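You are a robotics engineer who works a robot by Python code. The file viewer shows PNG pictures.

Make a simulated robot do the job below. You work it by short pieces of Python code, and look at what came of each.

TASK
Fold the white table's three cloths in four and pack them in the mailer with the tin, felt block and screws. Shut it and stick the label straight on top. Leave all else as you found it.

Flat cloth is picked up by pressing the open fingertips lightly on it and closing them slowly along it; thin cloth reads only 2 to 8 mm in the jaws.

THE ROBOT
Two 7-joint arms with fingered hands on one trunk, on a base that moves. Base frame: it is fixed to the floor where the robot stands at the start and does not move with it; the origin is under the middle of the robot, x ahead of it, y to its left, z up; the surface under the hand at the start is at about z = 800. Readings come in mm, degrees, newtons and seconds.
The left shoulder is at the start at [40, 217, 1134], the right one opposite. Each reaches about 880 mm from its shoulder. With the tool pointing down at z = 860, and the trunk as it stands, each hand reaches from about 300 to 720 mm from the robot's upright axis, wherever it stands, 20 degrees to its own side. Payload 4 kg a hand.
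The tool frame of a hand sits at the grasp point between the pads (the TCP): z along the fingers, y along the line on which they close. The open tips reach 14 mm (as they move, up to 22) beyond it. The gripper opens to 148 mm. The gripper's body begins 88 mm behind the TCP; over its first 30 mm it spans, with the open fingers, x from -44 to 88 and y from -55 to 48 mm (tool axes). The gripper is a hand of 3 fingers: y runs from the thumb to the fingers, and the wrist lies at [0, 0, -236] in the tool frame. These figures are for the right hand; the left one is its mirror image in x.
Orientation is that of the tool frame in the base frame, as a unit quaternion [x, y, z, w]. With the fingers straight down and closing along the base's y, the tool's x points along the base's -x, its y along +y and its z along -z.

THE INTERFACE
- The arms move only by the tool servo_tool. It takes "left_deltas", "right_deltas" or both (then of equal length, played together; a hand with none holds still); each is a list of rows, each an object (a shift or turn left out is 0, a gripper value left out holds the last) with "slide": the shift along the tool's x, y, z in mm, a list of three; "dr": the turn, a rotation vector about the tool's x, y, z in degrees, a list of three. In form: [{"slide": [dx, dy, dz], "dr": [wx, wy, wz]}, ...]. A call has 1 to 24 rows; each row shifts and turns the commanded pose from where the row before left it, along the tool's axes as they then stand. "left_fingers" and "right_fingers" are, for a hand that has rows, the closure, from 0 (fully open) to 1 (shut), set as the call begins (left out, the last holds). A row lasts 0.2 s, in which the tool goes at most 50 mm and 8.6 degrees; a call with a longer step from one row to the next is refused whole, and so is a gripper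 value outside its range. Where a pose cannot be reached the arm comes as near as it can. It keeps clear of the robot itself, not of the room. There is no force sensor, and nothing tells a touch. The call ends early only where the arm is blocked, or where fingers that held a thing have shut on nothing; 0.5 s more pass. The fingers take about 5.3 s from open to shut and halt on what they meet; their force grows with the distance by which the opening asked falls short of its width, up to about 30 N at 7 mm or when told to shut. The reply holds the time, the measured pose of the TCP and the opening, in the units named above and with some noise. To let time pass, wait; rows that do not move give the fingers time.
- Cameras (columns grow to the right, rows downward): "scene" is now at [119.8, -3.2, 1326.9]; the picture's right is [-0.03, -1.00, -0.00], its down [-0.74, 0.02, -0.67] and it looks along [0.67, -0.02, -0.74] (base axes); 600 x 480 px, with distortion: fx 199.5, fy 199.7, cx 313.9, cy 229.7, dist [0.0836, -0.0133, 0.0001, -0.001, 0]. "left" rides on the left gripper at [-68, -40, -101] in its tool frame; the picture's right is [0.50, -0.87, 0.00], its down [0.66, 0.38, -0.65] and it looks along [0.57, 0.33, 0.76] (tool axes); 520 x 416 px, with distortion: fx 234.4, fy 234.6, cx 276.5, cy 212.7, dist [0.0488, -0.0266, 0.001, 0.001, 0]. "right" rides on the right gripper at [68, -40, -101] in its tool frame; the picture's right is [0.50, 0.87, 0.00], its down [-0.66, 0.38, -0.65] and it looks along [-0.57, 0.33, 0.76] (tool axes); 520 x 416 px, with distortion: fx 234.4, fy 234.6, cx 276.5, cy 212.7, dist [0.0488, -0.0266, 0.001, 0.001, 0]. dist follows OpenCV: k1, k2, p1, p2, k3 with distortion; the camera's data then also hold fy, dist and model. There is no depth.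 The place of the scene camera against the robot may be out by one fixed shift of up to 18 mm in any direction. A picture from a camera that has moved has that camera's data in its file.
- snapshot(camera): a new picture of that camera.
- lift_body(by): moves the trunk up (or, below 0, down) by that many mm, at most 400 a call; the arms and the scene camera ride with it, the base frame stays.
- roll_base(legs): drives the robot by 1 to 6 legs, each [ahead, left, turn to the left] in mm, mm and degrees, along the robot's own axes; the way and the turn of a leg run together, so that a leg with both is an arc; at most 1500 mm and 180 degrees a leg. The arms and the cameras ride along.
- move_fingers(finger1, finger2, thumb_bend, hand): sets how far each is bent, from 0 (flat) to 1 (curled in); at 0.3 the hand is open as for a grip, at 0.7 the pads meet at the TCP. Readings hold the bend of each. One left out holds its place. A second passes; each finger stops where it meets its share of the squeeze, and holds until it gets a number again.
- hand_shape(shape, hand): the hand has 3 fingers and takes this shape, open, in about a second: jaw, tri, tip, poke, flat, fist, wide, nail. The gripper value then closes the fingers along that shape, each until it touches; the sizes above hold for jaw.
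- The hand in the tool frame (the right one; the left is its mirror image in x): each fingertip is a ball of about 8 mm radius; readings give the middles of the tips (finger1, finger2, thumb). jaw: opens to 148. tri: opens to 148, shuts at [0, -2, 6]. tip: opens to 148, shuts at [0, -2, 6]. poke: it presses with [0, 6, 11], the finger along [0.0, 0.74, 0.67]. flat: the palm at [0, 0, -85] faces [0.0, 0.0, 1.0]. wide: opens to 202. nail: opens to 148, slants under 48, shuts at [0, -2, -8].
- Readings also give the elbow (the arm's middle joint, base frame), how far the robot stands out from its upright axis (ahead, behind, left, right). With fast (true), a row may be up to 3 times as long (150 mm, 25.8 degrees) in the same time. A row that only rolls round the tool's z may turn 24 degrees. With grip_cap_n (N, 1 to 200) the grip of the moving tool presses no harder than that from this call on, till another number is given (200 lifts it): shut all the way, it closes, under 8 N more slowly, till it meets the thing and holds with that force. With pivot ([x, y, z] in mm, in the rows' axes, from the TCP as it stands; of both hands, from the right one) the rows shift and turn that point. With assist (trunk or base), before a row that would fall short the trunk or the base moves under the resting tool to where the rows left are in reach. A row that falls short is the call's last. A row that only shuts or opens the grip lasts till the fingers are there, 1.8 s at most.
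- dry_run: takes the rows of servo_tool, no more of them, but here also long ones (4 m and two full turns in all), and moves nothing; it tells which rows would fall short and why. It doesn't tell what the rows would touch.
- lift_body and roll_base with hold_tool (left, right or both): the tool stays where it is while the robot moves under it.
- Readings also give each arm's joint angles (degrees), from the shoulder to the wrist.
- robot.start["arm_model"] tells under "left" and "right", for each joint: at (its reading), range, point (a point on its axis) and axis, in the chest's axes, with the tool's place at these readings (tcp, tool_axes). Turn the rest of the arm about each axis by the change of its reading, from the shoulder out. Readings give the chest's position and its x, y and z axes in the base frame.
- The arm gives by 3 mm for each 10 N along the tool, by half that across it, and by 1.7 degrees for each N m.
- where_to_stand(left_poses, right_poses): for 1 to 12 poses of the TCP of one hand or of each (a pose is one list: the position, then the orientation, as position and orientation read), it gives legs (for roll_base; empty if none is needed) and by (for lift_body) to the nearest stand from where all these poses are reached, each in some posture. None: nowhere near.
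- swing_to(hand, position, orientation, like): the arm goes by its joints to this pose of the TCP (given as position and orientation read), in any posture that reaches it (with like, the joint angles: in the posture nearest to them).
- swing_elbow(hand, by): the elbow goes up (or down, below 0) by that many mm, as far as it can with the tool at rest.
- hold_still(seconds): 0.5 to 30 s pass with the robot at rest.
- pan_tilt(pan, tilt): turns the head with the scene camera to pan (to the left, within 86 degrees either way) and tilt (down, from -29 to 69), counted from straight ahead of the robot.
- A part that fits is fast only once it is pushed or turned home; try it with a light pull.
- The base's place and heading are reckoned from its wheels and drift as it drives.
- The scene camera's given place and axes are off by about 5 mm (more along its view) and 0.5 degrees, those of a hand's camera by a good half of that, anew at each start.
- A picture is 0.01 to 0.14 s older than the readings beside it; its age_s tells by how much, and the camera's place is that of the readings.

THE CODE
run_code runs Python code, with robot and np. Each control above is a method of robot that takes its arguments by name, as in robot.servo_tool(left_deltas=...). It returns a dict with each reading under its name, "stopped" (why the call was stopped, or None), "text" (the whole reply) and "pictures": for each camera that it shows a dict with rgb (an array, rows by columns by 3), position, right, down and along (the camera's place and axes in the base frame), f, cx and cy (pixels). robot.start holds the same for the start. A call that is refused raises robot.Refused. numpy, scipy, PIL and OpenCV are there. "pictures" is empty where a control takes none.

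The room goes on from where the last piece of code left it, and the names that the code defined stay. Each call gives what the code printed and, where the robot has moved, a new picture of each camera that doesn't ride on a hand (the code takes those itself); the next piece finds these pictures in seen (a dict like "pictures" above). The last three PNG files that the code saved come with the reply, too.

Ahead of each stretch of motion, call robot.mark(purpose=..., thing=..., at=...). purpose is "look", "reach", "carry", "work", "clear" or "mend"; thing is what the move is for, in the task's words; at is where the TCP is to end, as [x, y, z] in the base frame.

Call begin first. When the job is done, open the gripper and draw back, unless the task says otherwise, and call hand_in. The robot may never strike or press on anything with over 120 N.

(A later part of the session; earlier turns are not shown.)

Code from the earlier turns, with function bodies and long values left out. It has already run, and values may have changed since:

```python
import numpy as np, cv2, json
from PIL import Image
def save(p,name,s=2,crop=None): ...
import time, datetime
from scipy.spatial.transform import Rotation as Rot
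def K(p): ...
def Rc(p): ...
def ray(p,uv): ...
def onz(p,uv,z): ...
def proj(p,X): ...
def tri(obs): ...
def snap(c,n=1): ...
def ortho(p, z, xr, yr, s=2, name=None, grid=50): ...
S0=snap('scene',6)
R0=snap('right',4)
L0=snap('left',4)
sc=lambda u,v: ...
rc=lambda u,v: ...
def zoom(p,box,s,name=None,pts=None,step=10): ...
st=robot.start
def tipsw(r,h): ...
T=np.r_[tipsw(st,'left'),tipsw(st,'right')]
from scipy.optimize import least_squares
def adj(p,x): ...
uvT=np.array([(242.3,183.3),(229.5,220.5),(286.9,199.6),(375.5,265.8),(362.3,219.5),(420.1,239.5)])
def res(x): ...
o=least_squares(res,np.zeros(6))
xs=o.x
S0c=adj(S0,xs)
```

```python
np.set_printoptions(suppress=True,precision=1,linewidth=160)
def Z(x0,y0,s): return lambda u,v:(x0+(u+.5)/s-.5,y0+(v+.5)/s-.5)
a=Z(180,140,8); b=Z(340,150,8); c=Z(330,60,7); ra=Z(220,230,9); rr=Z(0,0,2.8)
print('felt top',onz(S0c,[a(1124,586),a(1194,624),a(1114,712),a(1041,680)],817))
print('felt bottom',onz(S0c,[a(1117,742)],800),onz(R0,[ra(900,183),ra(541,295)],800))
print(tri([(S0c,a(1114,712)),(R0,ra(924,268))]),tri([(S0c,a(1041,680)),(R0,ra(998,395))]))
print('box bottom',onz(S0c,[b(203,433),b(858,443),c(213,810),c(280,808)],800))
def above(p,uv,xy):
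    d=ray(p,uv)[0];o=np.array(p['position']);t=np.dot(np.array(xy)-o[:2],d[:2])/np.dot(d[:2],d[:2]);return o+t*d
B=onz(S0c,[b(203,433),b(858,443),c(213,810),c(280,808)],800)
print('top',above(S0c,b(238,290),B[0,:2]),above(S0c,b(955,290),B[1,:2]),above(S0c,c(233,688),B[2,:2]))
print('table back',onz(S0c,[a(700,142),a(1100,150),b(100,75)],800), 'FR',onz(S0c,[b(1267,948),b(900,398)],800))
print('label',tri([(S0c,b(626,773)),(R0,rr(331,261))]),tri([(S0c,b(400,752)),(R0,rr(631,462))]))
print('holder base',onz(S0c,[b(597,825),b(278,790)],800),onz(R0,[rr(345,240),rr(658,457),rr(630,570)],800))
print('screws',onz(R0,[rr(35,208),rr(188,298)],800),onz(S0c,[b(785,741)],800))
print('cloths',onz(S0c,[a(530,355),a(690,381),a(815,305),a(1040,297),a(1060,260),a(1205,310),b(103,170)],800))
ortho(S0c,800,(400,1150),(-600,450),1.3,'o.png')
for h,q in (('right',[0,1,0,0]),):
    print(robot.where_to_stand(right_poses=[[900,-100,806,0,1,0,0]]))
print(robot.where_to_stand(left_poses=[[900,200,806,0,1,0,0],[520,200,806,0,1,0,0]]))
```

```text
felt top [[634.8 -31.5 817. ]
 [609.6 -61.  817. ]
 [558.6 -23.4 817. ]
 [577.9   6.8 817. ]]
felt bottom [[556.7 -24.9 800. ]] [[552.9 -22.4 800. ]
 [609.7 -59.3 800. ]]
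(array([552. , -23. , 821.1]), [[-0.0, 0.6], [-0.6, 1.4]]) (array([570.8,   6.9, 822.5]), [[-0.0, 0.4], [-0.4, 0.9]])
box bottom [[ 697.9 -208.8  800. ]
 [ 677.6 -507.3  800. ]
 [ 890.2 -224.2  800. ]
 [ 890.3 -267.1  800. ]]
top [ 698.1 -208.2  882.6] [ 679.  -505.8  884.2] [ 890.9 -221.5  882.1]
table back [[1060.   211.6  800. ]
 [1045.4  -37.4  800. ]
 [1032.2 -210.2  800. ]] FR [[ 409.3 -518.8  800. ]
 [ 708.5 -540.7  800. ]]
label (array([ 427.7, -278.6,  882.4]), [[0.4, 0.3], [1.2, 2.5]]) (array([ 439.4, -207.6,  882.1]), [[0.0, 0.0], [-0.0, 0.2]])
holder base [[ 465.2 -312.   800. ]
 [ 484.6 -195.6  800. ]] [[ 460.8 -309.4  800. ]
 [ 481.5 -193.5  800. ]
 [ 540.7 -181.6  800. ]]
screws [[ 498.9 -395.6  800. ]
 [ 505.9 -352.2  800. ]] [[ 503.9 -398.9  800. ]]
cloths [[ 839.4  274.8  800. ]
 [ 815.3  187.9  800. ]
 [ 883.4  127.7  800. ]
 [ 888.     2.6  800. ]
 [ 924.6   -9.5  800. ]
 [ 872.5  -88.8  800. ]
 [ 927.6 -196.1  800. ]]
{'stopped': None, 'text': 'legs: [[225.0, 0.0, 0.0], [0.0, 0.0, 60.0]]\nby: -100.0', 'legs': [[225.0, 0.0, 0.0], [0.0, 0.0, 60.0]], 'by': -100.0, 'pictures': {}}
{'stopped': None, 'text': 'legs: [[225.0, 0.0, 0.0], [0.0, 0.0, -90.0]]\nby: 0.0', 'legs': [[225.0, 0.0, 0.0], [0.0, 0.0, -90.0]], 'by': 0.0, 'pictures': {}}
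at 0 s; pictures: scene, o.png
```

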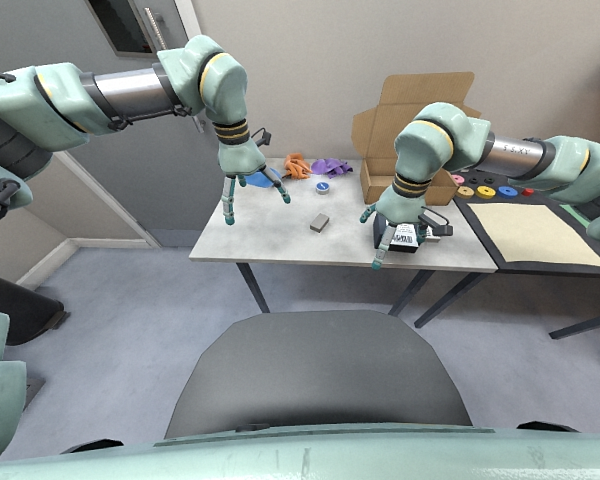

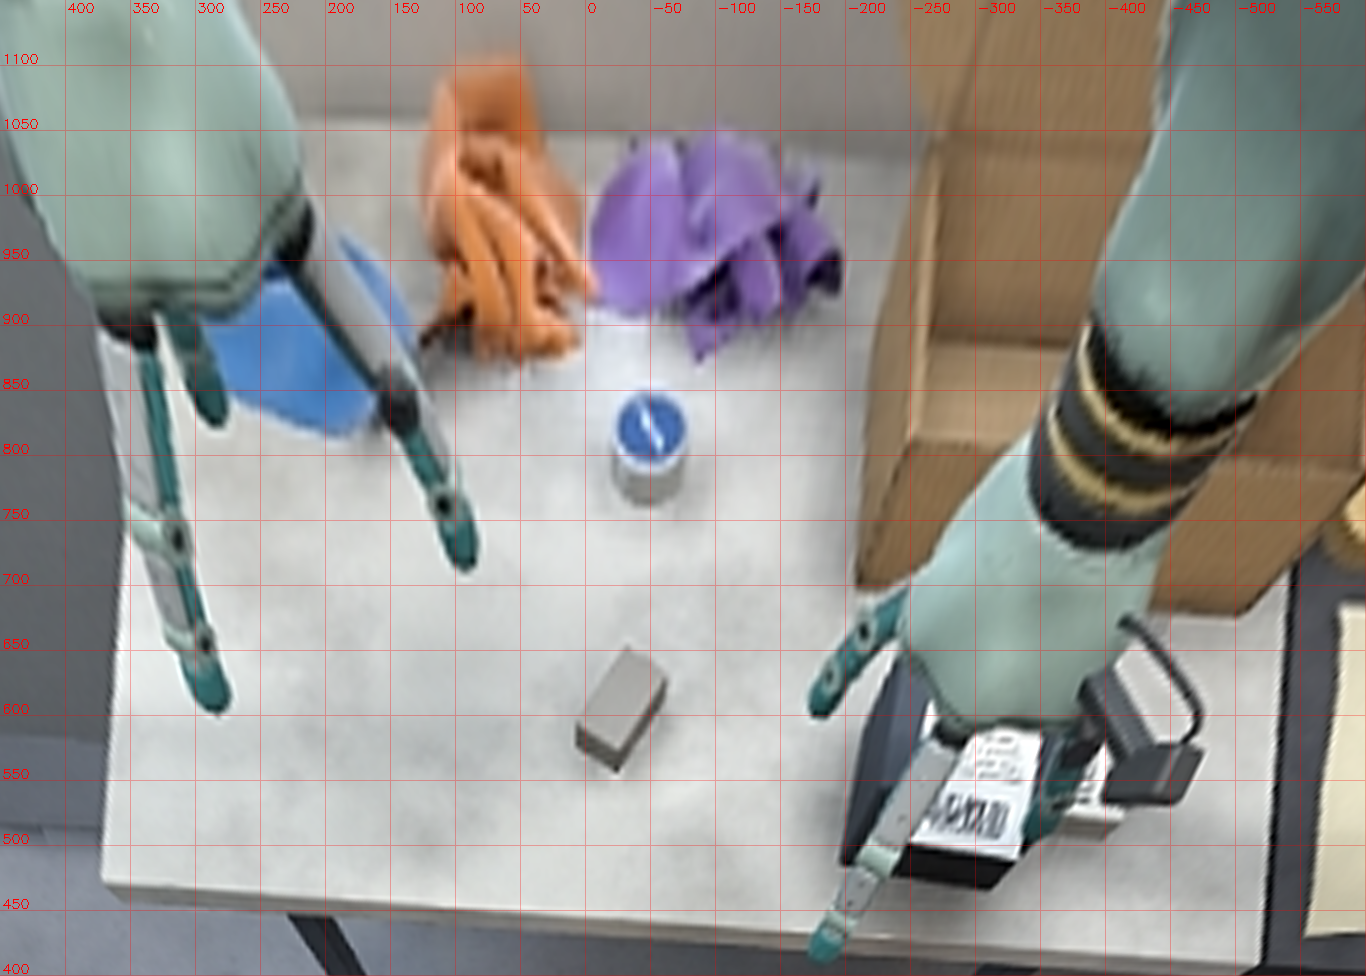

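```python
lz=Z(0,0,2.5)
def tangent(p,uvs):
    o=np.array(p['position'])
    for d in ray(p,uvs):
        t=-np.dot(o[:2],d[:2])/np.dot(d[:2],d[:2]); X=o+t*d; print(X, np.hypot(*X[:2]).round())
print('left cam');tangent(L0,[lz(752,380),lz(806,355),lz(825,430),lz(858,520),lz(885,600),lz(920,720),lz(952,800),lz(975,870)])
print('right cam');tangent(R0,[rr(1150,127),rr(1130,72),rr(1270,97),rr(1350,112),rr(1450,131)])
for z in (800,900,1000,1100,1200): print(z,onz(S0c,[(320,310),(235,322),(400,318),(190,375),(450,375),(165,440),(472,425)],z).tolist().__repr__()[:0],onz(S0c,[(320,310),(235,322),(400,318),(190,375),(450,375),(165,440),(472,425)],z)[:,:2].round().tolist())
print('legs',onz(R0,[rr(565,45),rr(978,370)],0))
M=robot.start['arm_model']
```

```text
left cam
[ 81.3 261.6  72.7] 274.0
[ 15.5 161.3 -50.4] 162.0
[ 19.4 170.8 238.1] 172.0
[ 17.7 166.7 473.9] 168.0
[ 17.8 166.9 621. ] 168.0
[ 20.  172.2 777. ] 173.0
[ 18.4 168.4 854.1] 169.0
[ 18.7 169.  909.2] 170.0
right cam
[250.4  80.9 368. ] 263.0
[210.2  92.6 226.9] 230.0
[212.6  92.1 469. ] 232.0
[213.3  92.  554.5] 232.0
[213.1  92.  633. ] 232.0
800  [[299.0, -15.0], [280.0, 190.0], [277.0, -207.0], [185.0, 254.0], [170.0, -269.0], [100.0, 259.0], [101.0, -272.0]]
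900  [[262.0, -11.0], [247.0, 154.0], [244.0, -166.0], [171.0, 205.0], [158.0, -216.0], [102.0, 210.0], [103.0, -217.0]]
1000  [[226.0, -7.0], [214.0, 118.0], [212.0, -124.0], [156.0, 157.0], [147.0, -162.0], [104.0, 160.0], [105.0, -163.0]]
1100  [[189.0, -3.0], [181.0, 82.0], [180.0, -83.0], [142.0, 109.0], [136.0, -108.0], [107.0, 111.0], [107.0, -109.0]]
1200  [[153.0, 1.0], [148.0, 46.0], [148.0, -41.0], [128.0, 60.0], [124.0, -55.0], [109.0, 61.0], [109.0, -55.0]]
legs [[ 491.8 -423.4    0. ]
 [ 542.7  270.4    0. ]]
at 0 s; pictures: none, as the robot has not moved
```

```python
from scipy.spatial.transform import Slerp
R0q=Rot.from_quat([0,1,0,0])
def ori(yaw=0,tilt=0,az=0):
    # yaw about z from the start orientation; the fingers lean toward azimuth az by tilt
    ax=np.array([np.sin(np.radians(az)),-np.cos(np.radians(az)),0])
    return Rot.from_rotvec(ax*np.radians(tilt))*Rot.from_euler('z',yaw,degrees=True)*R0q
ST=dict(robot.start); CMD={}
def sync(h=None):
    for k in ([h] if h else ['left','right']):
        CMD[k]=(np.array(ST[k+'_position'],float),Rot.from_quat(ST[k+'_orientation']))
sync()
LOG=[]
def upd(r,show=True,hands=('left','right')):
    for k,v in r.items():
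        if k!='pictures': ST[k]=v
    LOG.append({k:v for k,v in r.items() if k not in('pictures','text')})
    if r.get('stopped'): print('STOPPED',r['stopped']); print(r['text'][:600])
    if show:
        for h in hands:
            R=Rot.from_quat(ST[h+'_orientation'])
            print(f"t={ST['time']} {h} p={ST[h+'_position']} err={(np.array(ST[h+'_position'])-CMD[h][0]).round(1)} ang={np.degrees((R*CMD[h][1].inv()).magnitude()):.1f} w={ST[h+'_grip_width']} bend={ST[h+'_bend']} q={ST[h+'_joint angles']} el={ST[h+'_elbow']}")
    return r
def plan(W,v=40,w=7.5,sm=2,start=None):
    # W: {hand:[(pos,R),...]}, same length; v, w may be lists per segment. Returns the pose after each row.
    hs=list(W); n=len(W[hs[0]]); start=start or CMD
    vs=np.broadcast_to(v,(n,)); Pp={};Rr={}
    for h in hs:
        Pp[h]=[start[h][0]];Rr[h]=[start[h][1]]
        for p_,R_ in W[h]:
            Pp[h].append(Pp[h][-1] if p_ is None else np.array(p_,float)); Rr[h].append(Rr[h][-1] if R_ is None else R_)
    dur=[max(1e-3,max(max(np.linalg.norm(Pp[h][i+1]-Pp[h][i])/vs[i],np.degrees((Rr[h][i+1]*Rr[h][i].inv()).magnitude())/w) for h in hs)) for i in range(n)]
    t=np.r_[0,np.cumsum(dur)]; N=int(np.ceil(t[-1]+sm-1e-6)); N=max(N,1); t=t*(max(N-sm,1e-3))/t[-1] if N-sm>=t[-1]-1e-6 else t
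    out={}
    for h in hs:
        sl=Slerp(t,Rot.concatenate(Rr[h])); A=np.array(Pp[h]); o=[]
        for k in range(1,N+1):
            ts=np.clip(k-np.linspace(0,sm,13),0,t[-1])
            p_=np.array([np.interp(ts,t,A[:,j]).mean() for j in range(3)])
            o.append((p_,sl(ts).mean()))
        o[-1]=(A[-1],Rr[h][-1]); out[h]=o
    return out
def torows(seq,s):
    p0,Rp=s; rows=[]
    for p_,R_ in seq:
        rows.append({'slide':[float(x) for x in Rp.inv().apply(p_-p0)],'dr':[float(x) for x in np.degrees((Rp.inv()*R_).as_rotvec())]}); p0,Rp=p_,R_
    return rows
def play(out,lf=None,rf=None,show=True,**kw):
    N=len(next(iter(out.values()))); nc=int(np.ceil(N/24)); cuts=np.linspace(0,N,nc+1).round().astype(int)
    for i in range(nc):
        a_={h+'_deltas':torows(out[h][cuts[i]:cuts[i+1]],CMD[h]) for h in out}
        if i==0:
            if lf is not None: a_['left_fingers']=float(lf)
            if rf is not None: a_['right_fingers']=float(rf)
        r=robot.servo_tool(**a_,**kw)
        for h in out: CMD[h]=out[h][cuts[i+1]-1]
        upd(r,show and (i==nc-1 or bool(r.get('stopped'))),list(out))
        if r.get('stopped'):
            for h in out: sync(h)
            break
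    return r
def go(L=None,R=None,v=40,w=7.5,sm=2,lf=None,rf=None,pad=0,show=True,**kw):
    W={}
    if L: W['left']=L
    if R: W['right']=R
    out=plan(W,v,w,sm)
    for h in out: out[h]=out[h]+[out[h][-1]]*pad
    return play(out,lf,rf,show,**kw)
def dry(L=None,R=None):
    a_={}
    for h,Wh in (('left',L),('right',R)):
        if Wh:
            seq=[];p0,Rp=CMD[h]
            for p_,R_ in Wh:
                p0=p0 if p_ is None else np.array(p_,float); Rp=Rp if R_ is None else R_; seq.append((p0,Rp))
            a_[h+'_deltas']=torows(seq,CMD[h])
    r=robot.dry_run(**a_); print(r['text']); return r
# scene camera correction: rotation in the camera's axes, shift fixed against the robot
def scn(n=4):
    p=snap('scene',n); x=xs.copy(); x[:3]=Rot.from_euler('z',ST['robot x, y, heading'][2],degrees=True).apply(xs[:3]); return adj(p,x)
robot.mark(purpose='reach',thing='screws',at=[590,-215,934])
r=robot.roll_base(legs=[[185,0,-4.1]]); upd(r,False); sync(); print(r['text'])
S1=scn(6); R1=snap('right',3); L1=snap('left',3)
ortho(S1,800,(400,1150),(-600,450),1.3,'o.png')
zoom(R1,(0,0,520,416),2.5,'a.png',None,20)
zoom(S1,(150,40,600,360),3.2,'b.png',None,20)
```

```text
time: 2.6
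left_position: [700.1, 105.4, 990.7]
left_orientation: [0.034, 0.999, 0.0, -0.001]
left_grip_width: 148.0
left_shape: jaw
left_bend: [0.3, 0.3, 0.3]
left_fingertips: [[-71.0, 40.8, 6.2], [70.2, 41.5, 6.4], [-0.6, -82.6, 5.7]]
left_joint angles: [102.2, 31.9, -90.9, 96.2, -117.8, 115.8, -63.9]
left_elbow: [567.0, 352.0, 1202.0]
right_position: [584.9, -212.1, 934.1]
right_orientation: [0.033, 0.999, 0.0, -0.001]
right_grip_width: 148.0
right_shape: jaw
right_bend: [0.3, 0.3, 0.3]
right_fingertips: [[71.3, 40.9, 6.7], [-70.8, 41.3, 5.8], [0.1, -81.9, 6.2]]
right_joint angles: [86.4, 42.4, -77.5, 121.5, -130.5, 124.3, 125.6]
right_elbow: [482.0, -468.0, 1123.0]
trunk travel left (down, up): [-304.0, 201.0]
robot x, y, heading: [185.3, -5.3, -4.1]
stands out: [600.0, 280.0, 450.0, 510.0]
chest position: [187.6, -6.7, 1133.3]
chest axes: [[0.9977, -0.0676, -0.0042], [0.0676, 0.9977, 0.0002], [0.0042, -0.0005, 1.0]]
head pan, tilt: [-1.8, 47.6]
at 3 s; pictures: scene, o.png, a.png, b.png
```

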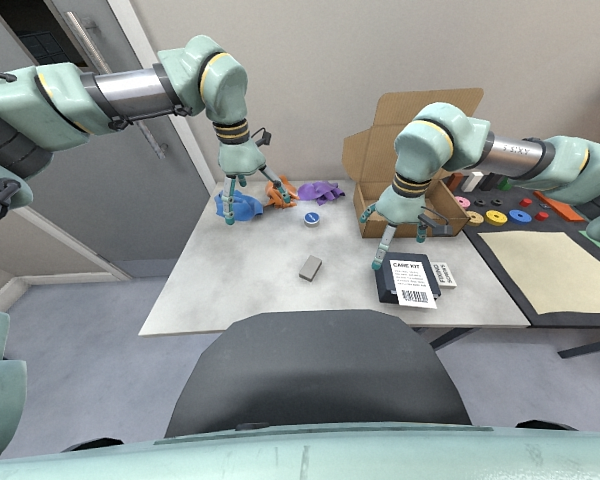

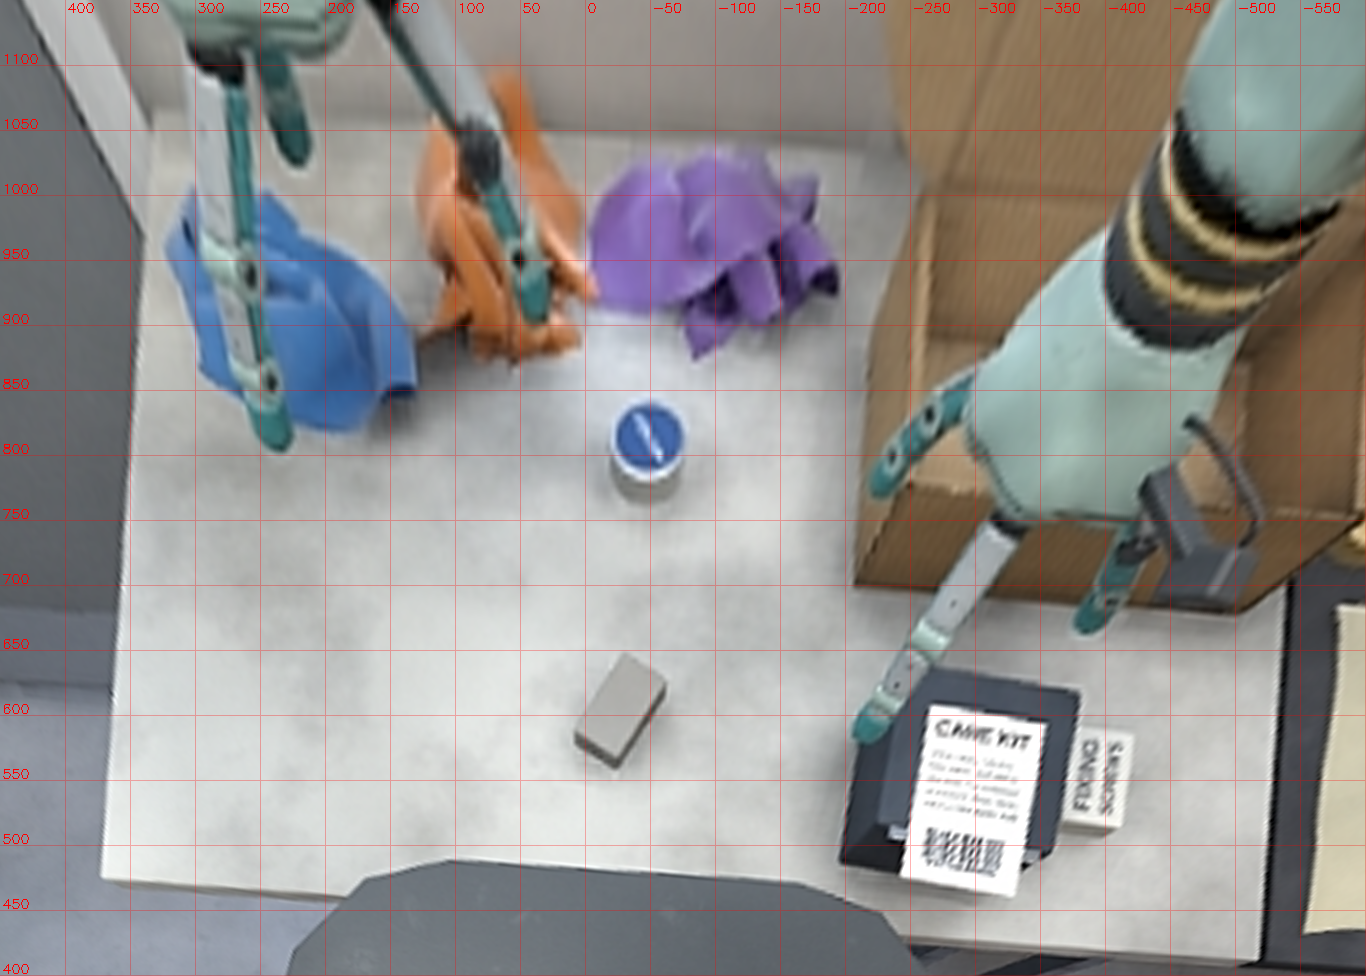

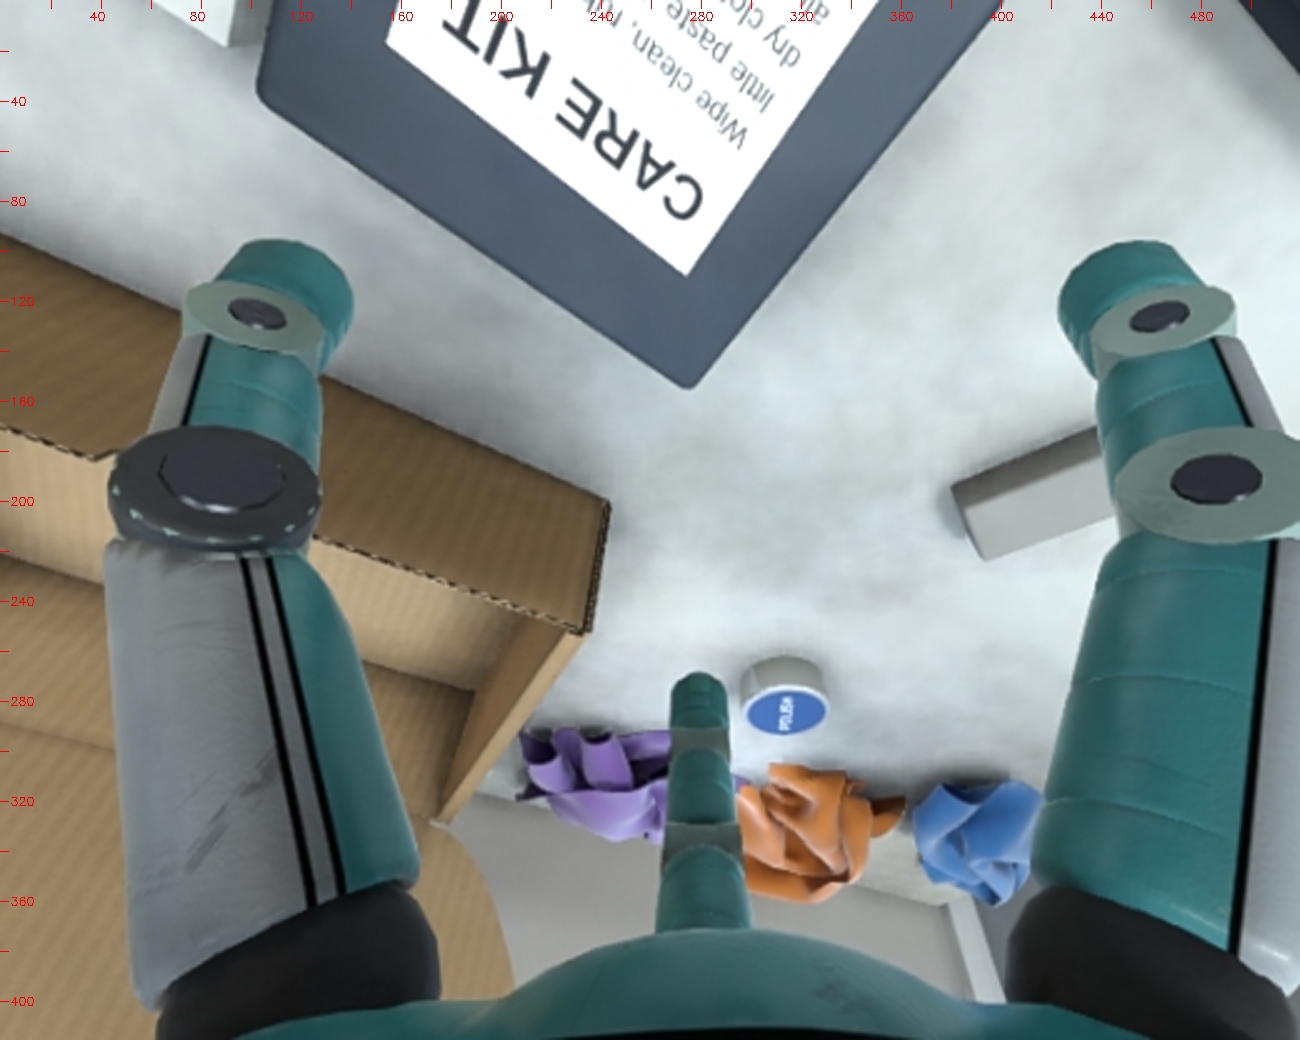

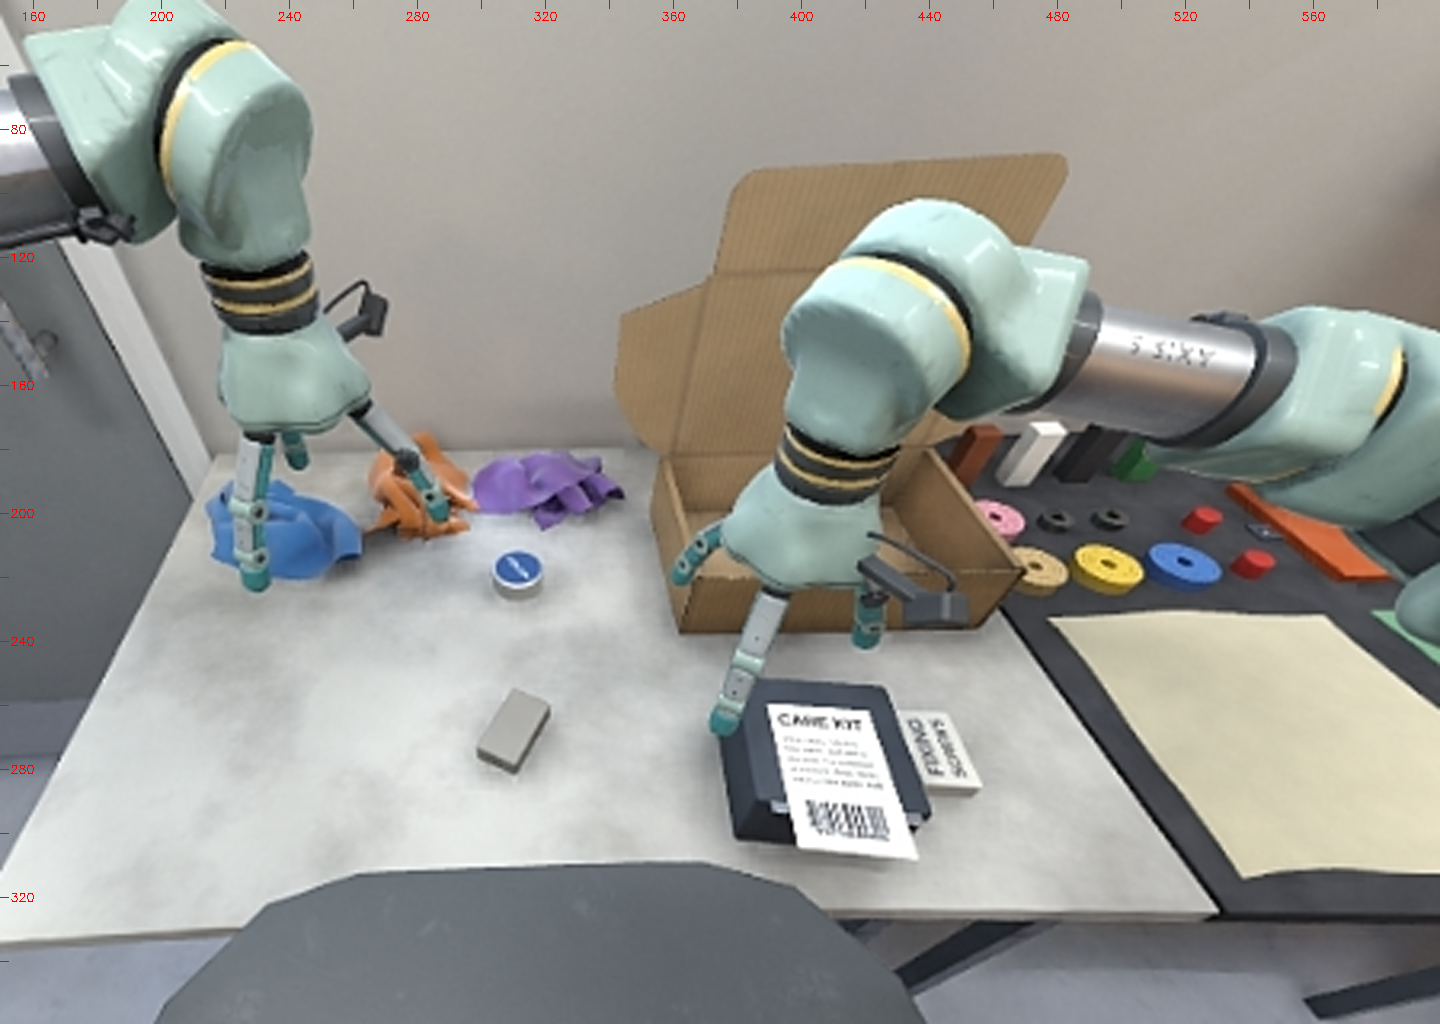

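```python
zoom(S1,(365,240,475,320),12,'a.png')
ortho(S1,882,(400,650),(-450,-150),4,'b.png',25)
r1=Z(0,0,2.5)
print('holder top',onz(R1,[r1(688,390),r1(258,97)],880),'label',onz(R1,[r1(688,276),r1(386,41)],882))
print(tri([(R0,rr(457,681)),(R1,r1(688,276))]), tri([(R0,rr(483,736)),(R1,r1(688,390))]))
print('screws top',tri([(R0,rr(121,469)),(R1,r1(228,47))]), onz(R0,[rr(121,469),rr(147,316),rr(-5,230)],822))
print('box FL',onz(R1,[r1(609,501)],800),above(R1,r1(588,633),onz(R1,[r1(609,501)],800)[0,:2]))
ortho(R0,822,(450,650),(-450,-250),5,'c.png',25)
```

```text
holder top [[ 584.8 -213.1  880. ]
 [ 565.  -323.1  880. ]] label [[ 556.4 -227.   882. ]
 [ 543.3 -299.6  882. ]]
(array([ 558.5, -226.6,  873.7]), [[0.6, 0.4], [-0.8, -0.7]]) (array([ 588.7, -211.1,  871.6]), [[-0.1, -0.1], [0.1, 0.1]])
screws top (array([ 577.2, -363.7,  815.4]), [[0.7, 0.2], [-0.9, -0.5]]) [[ 570.5 -359.9  822. ]
 [ 503.4 -350.6  822. ]
 [ 497.2 -390.4  822. ]]
box FL [[ 694.  -204.4  800. ]] [ 693.8 -203.7  884.7]
at 3 s; pictures: a.png, b.png, c.png
```

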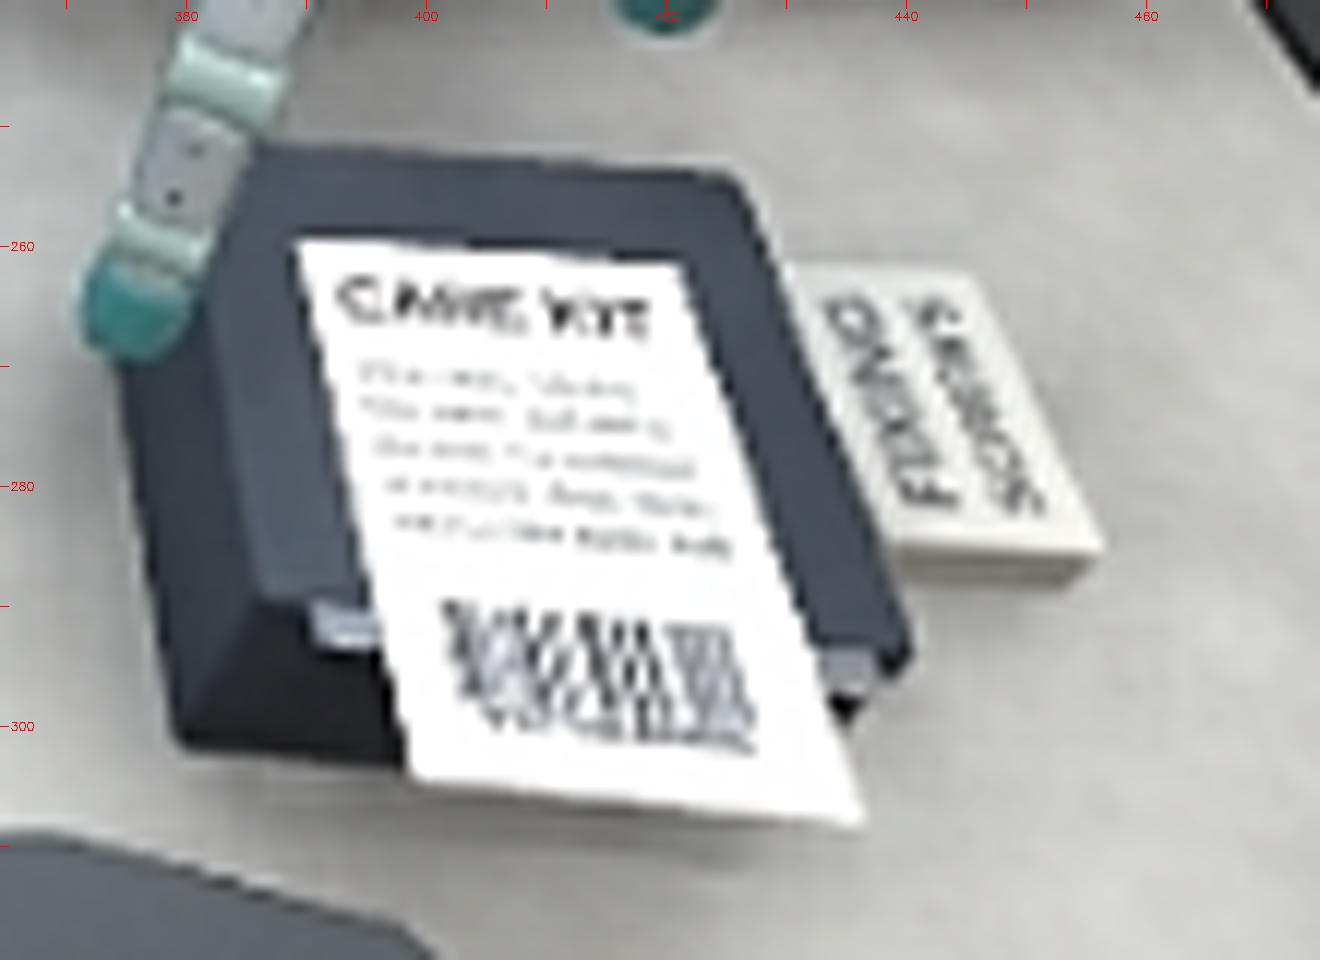

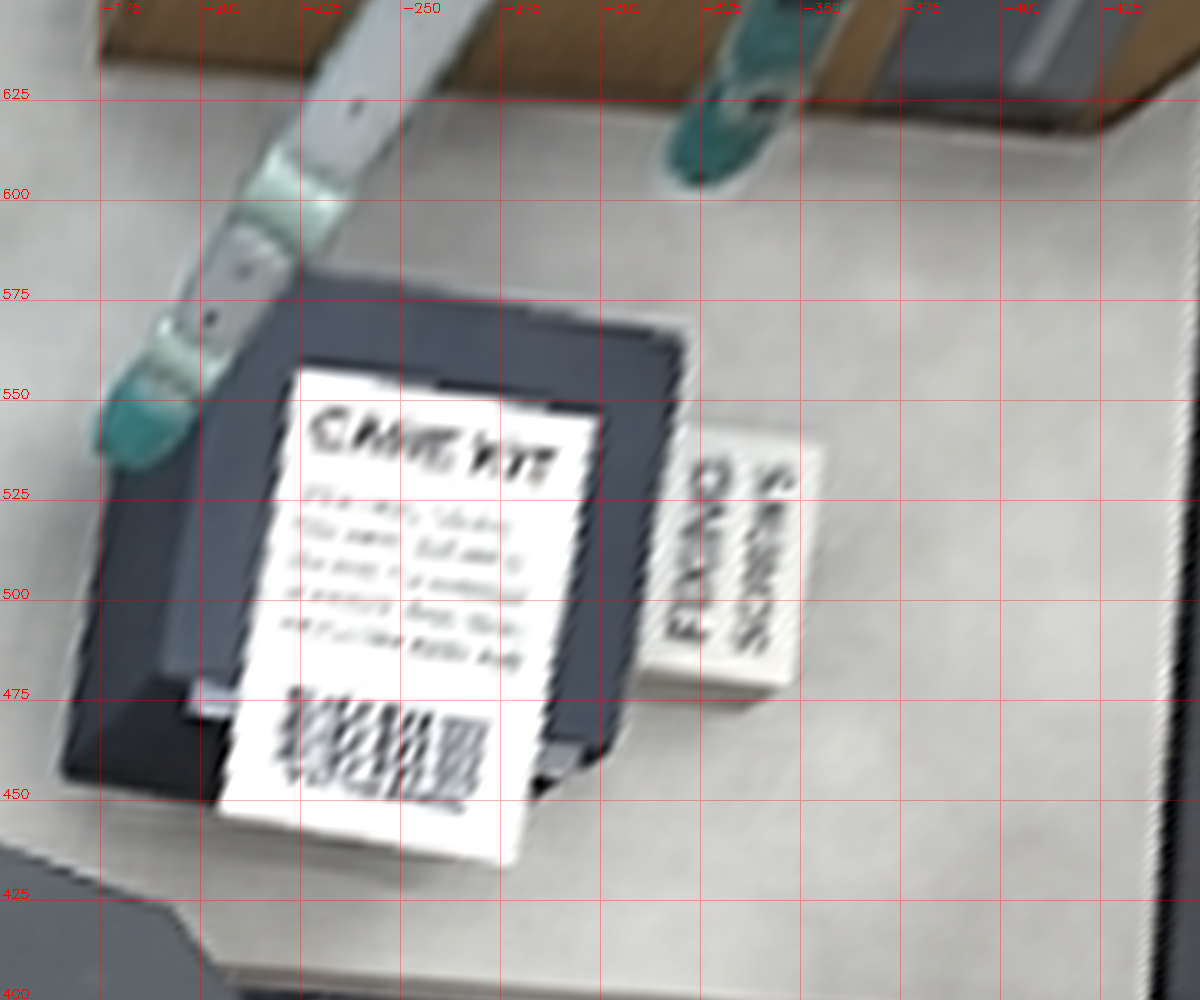

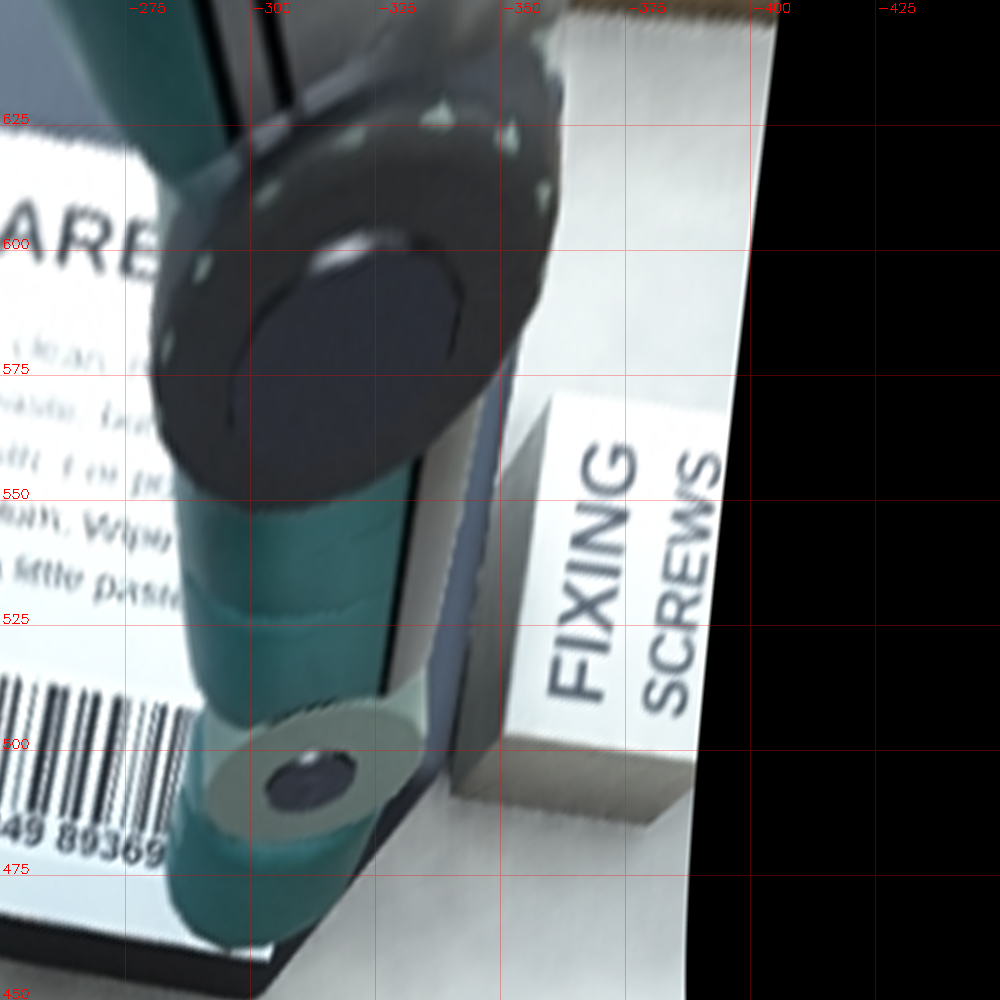

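```python
def clo(r): return float(np.clip(1-(2*r-16)/148,0,1))
robot.mark(purpose='reach',thing='screws',at=[534,-396,823])
go(R=[([540,-380,934],ori(-7.7)),([534,-396,895],None)],rf=clo(58),v=35)
print(ST['right_fingertips'])
R2=snap('right',3); S2=scn(3)
ortho(R2,819,(450,650),(-480,-280),5,'a.png',25)
zoom(R2,(0,0,520,416),2,'b.png',proj(R2,tipsw(ST,'right')),20)
zoom(S2,(340,150,520,330),6,'c.png',proj(S2,tipsw(ST,'right')))
```

```text
t=5.5 right p=[534.0, -396.0, 895.8] err=[0.  0.  0.8] ang=0.3 w=99.4 bend=[0.43, 0.43, 0.43] q=[80.5, 73.4, -78.6, 123.8, -128.7, 114.2, 106.2] el=[316.0, -575.0, 1118.0]
[[49.5, 29.3, 5.9], [-49.8, 28.8, 6.3], [-0.5, -57.9, 5.9]]
at 6 s; pictures: scene, a.png, b.png, c.png
```

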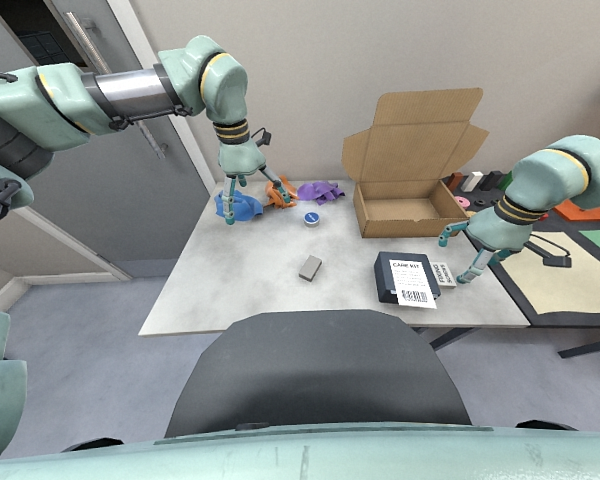

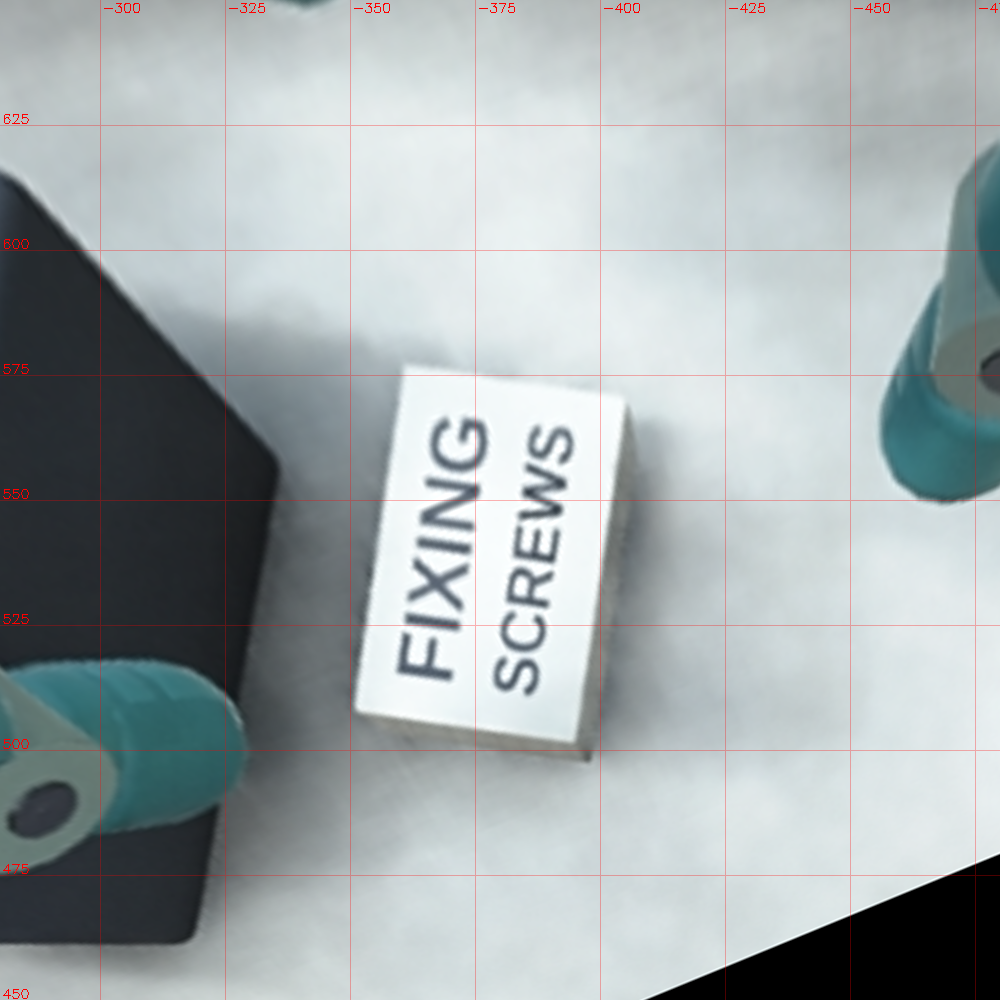

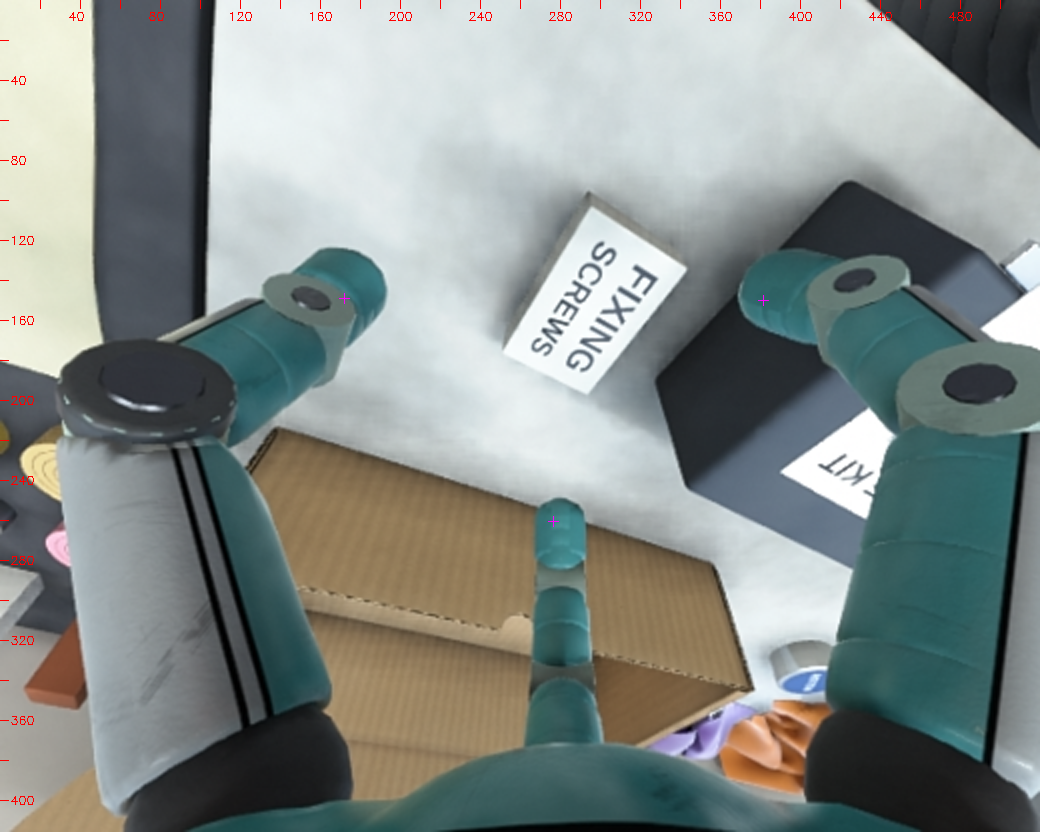

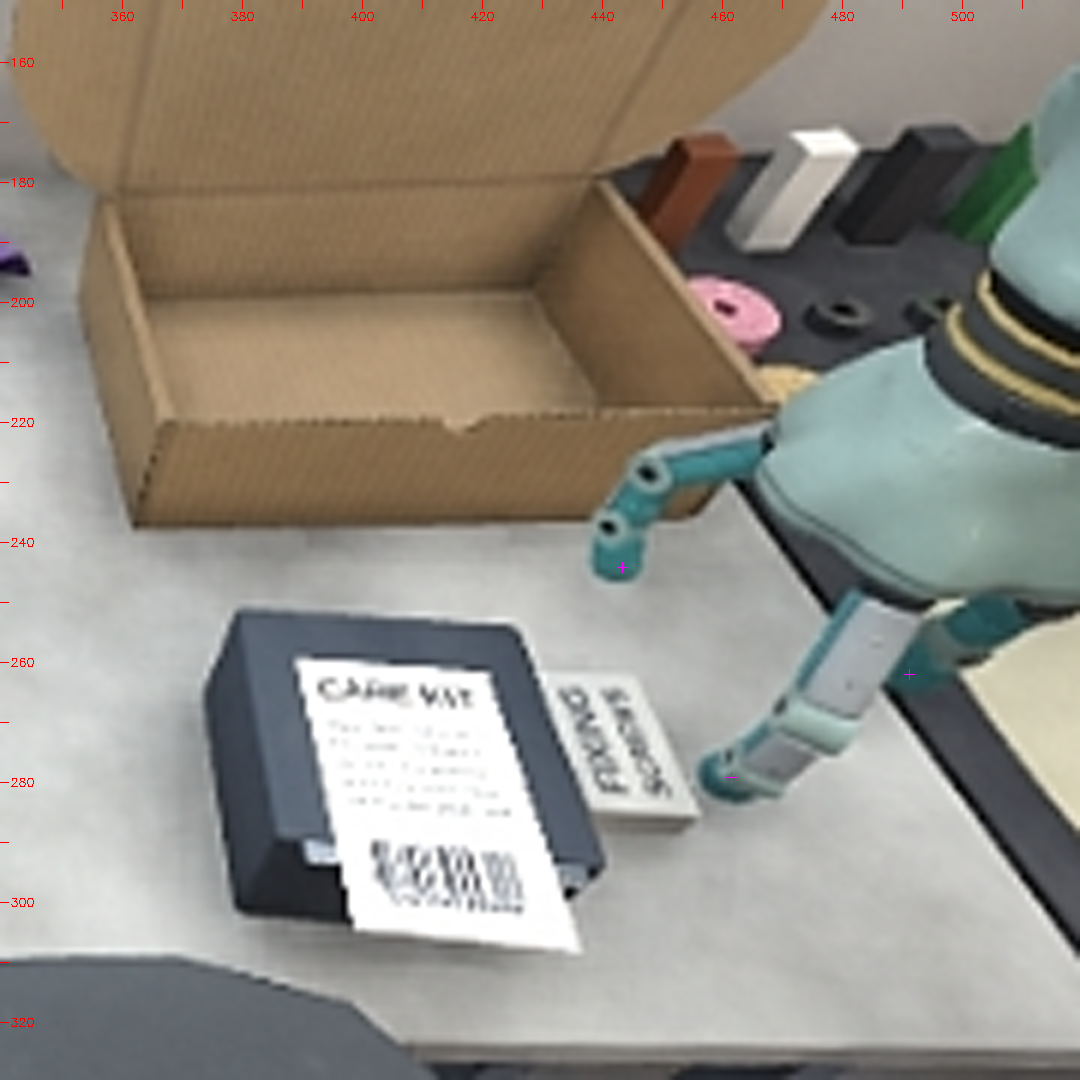

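```python
cz=Z(340,150,6); hz=Z(0,0,2)
def intool(X,h='right'):
    return Rot.from_quat(ST[h+'_orientation']).inv().apply(np.array(X)-np.array(ST[h+'_position']))
X,e=tri([(S2,cz(648,474)),(R2,hz(561,680))]); print('PIP',intool(X),e)
X,e=tri([(S2,cz(608,527)),(R2,hz(561,578))]); print('DIP',intool(X),e)
print('box in',onz(S2,[cz(143,298),cz(530,290)],803),'out',onz(S2,[cz(134,527),cz(697,517),cz(78,292)],800),'rim',onz(S2,[cz(162,421),cz(778,406),cz(100,200),cz(608,178),cz(120,192),cz(598,176),cz(175,420),cz(765,405)],884))
print('R2 front',onz(R2,[hz(277,428),hz(714,562)],800), onz(R2,[hz(753,690)],884))
go(R=[([536.4,-395.8,817],ori(-8.2))],v=28)
go(R=[(None,None)],sm=0,rf=clo(36),grip_cap_n=8)
print(ST['right_fingertips'])
R3=snap('right',1);zoom(R3,(0,0,520,416),2,'b.png',proj(R3,tipsw(ST,'right')),20)
```

```text
PIP [-59.7  37.3 -42.2] [[0.0, -0.0], [0.0, -0.0]]
DIP [-59.4  37.5  -8.8] [[-0.0, 0.0], [-0.0, 0.0]]
box in [[ 887.8 -261.9  803. ]
 [ 867.7 -508.   803. ]] out [[ 700.1 -207.6  800. ]
 [ 678.2 -507.4  800. ]
 [ 902.  -222.4  800. ]] rim [[ 699.3 -206.4  884. ]
 [ 678.6 -501.4  884. ]
 [ 885.2 -219.5  884. ]
 [ 870.  -519.5  884. ]
 [ 891.8 -233.4  884. ]
 [ 872.7 -515.   884. ]
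 [ 699.3 -213.   884. ]
 [ 679.9 -496.   884. ]]
R2 front [[ 674.6 -500.6  800. ]
 [ 692.5 -204.1  800. ]] [[ 694.8 -202.2  884. ]]
t=7.0 right p=[535.6, -395.3, 817.8] err=[-0.8  0.5  0.8] ang=0.3 w=99.4 bend=[0.43, 0.43, 0.43] q=[69.1, 72.0, -80.4, 121.6, -132.4, 101.7, 112.1] el=[318.0, -571.0, 1088.0]
t=12.1 right p=[535.7, -395.2, 817.9] err=[-0.7  0.6  0.9] ang=0.3 w=68.2 bend=[0.5, 0.5, 0.53] q=[69.1, 72.1, -80.4, 121.6, -132.4, 101.7, 112.2] el=[318.0, -571.0, 1088.0]
[[40.5, 17.8, 6.2], [-40.7, 18.6, 5.9], [0.5, -36.9, 5.3]]
at 12 s; pictures: scene, b.png
```

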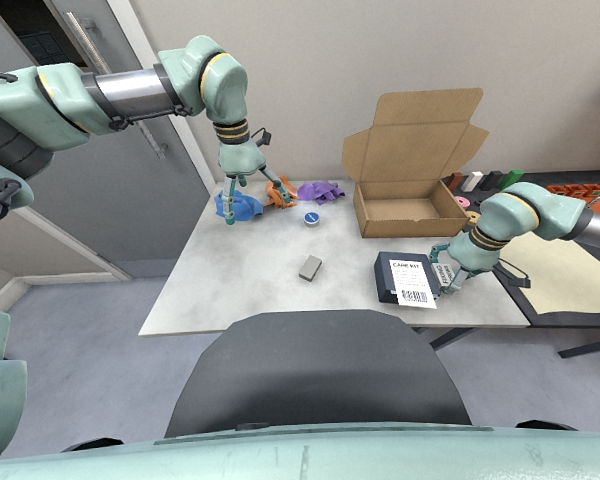

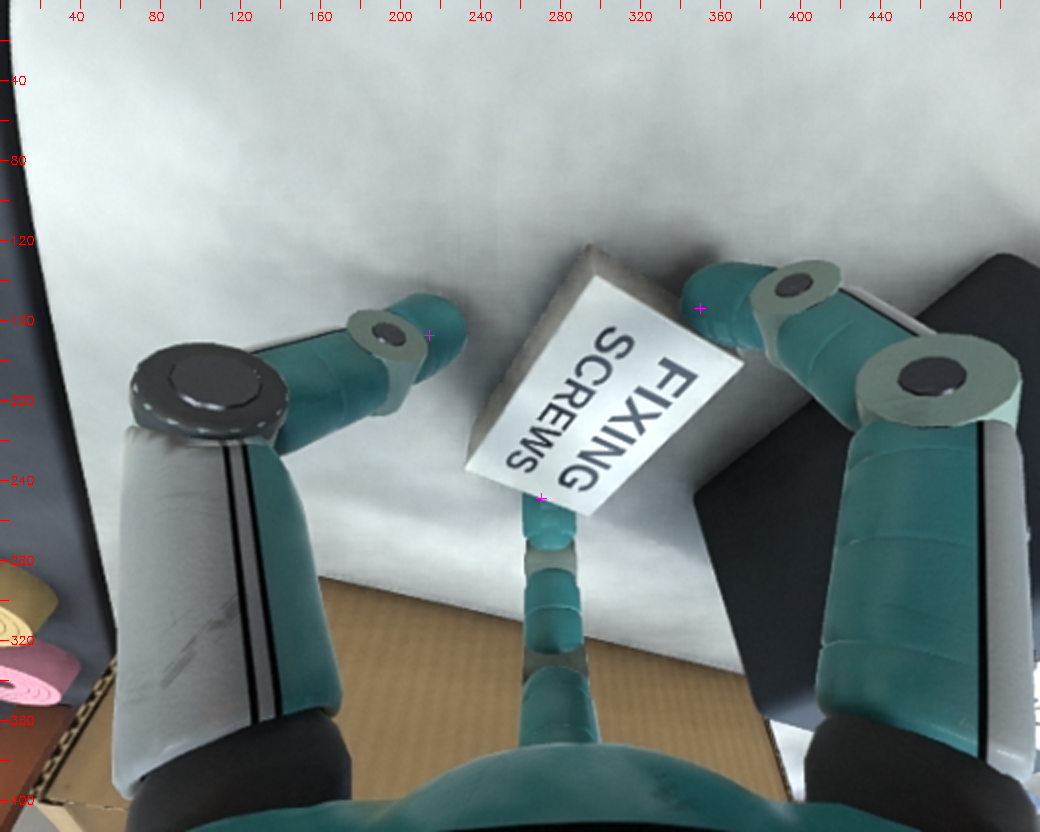

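```python
BY=-3.7; BC=np.array([783.,-361.])
def bx(u,v,z):
    c_,s_=np.cos(np.radians(BY)),np.sin(np.radians(BY)); return np.array([BC[0]+u*c_-v*s_,BC[1]+u*s_+v*c_,z])
robot.mark(purpose='carry',thing='screws',at=bx(-17,-88,821).tolist())
go(R=[([537,-402,885],ori(-8.2)),([600,-420,935],ori(50)),([690,-440,935],ori(120)),(bx(-17,-88,925),ori(176.3))],v=30,w=8.2)
R3=snap('right',3); S3=scn(3)
zoom(R3,(0,0,520,416),2,'b.png',proj(R3,tipsw(ST,'right')),20)
ortho(R3,884,(620,950),(-560,-160),3,'a.png',25)
print(ST['right_fingertips'])
```

```text
t=18.4 right p=[760.2, -447.6, 926.4] err=[-0.2  0.1  1.4] ang=0.4 w=68.2 bend=[0.5, 0.5, 0.53] q=[100.1, 42.7, -105.1, 58.8, -112.6, 105.2, -108.6] el=[477.0, -470.0, 1176.0]
[[40.5, 17.8, 6.2], [-40.7, 18.6, 5.9], [0.5, -36.9, 5.3]]
at 19 s; pictures: scene, b.png, a.png
```

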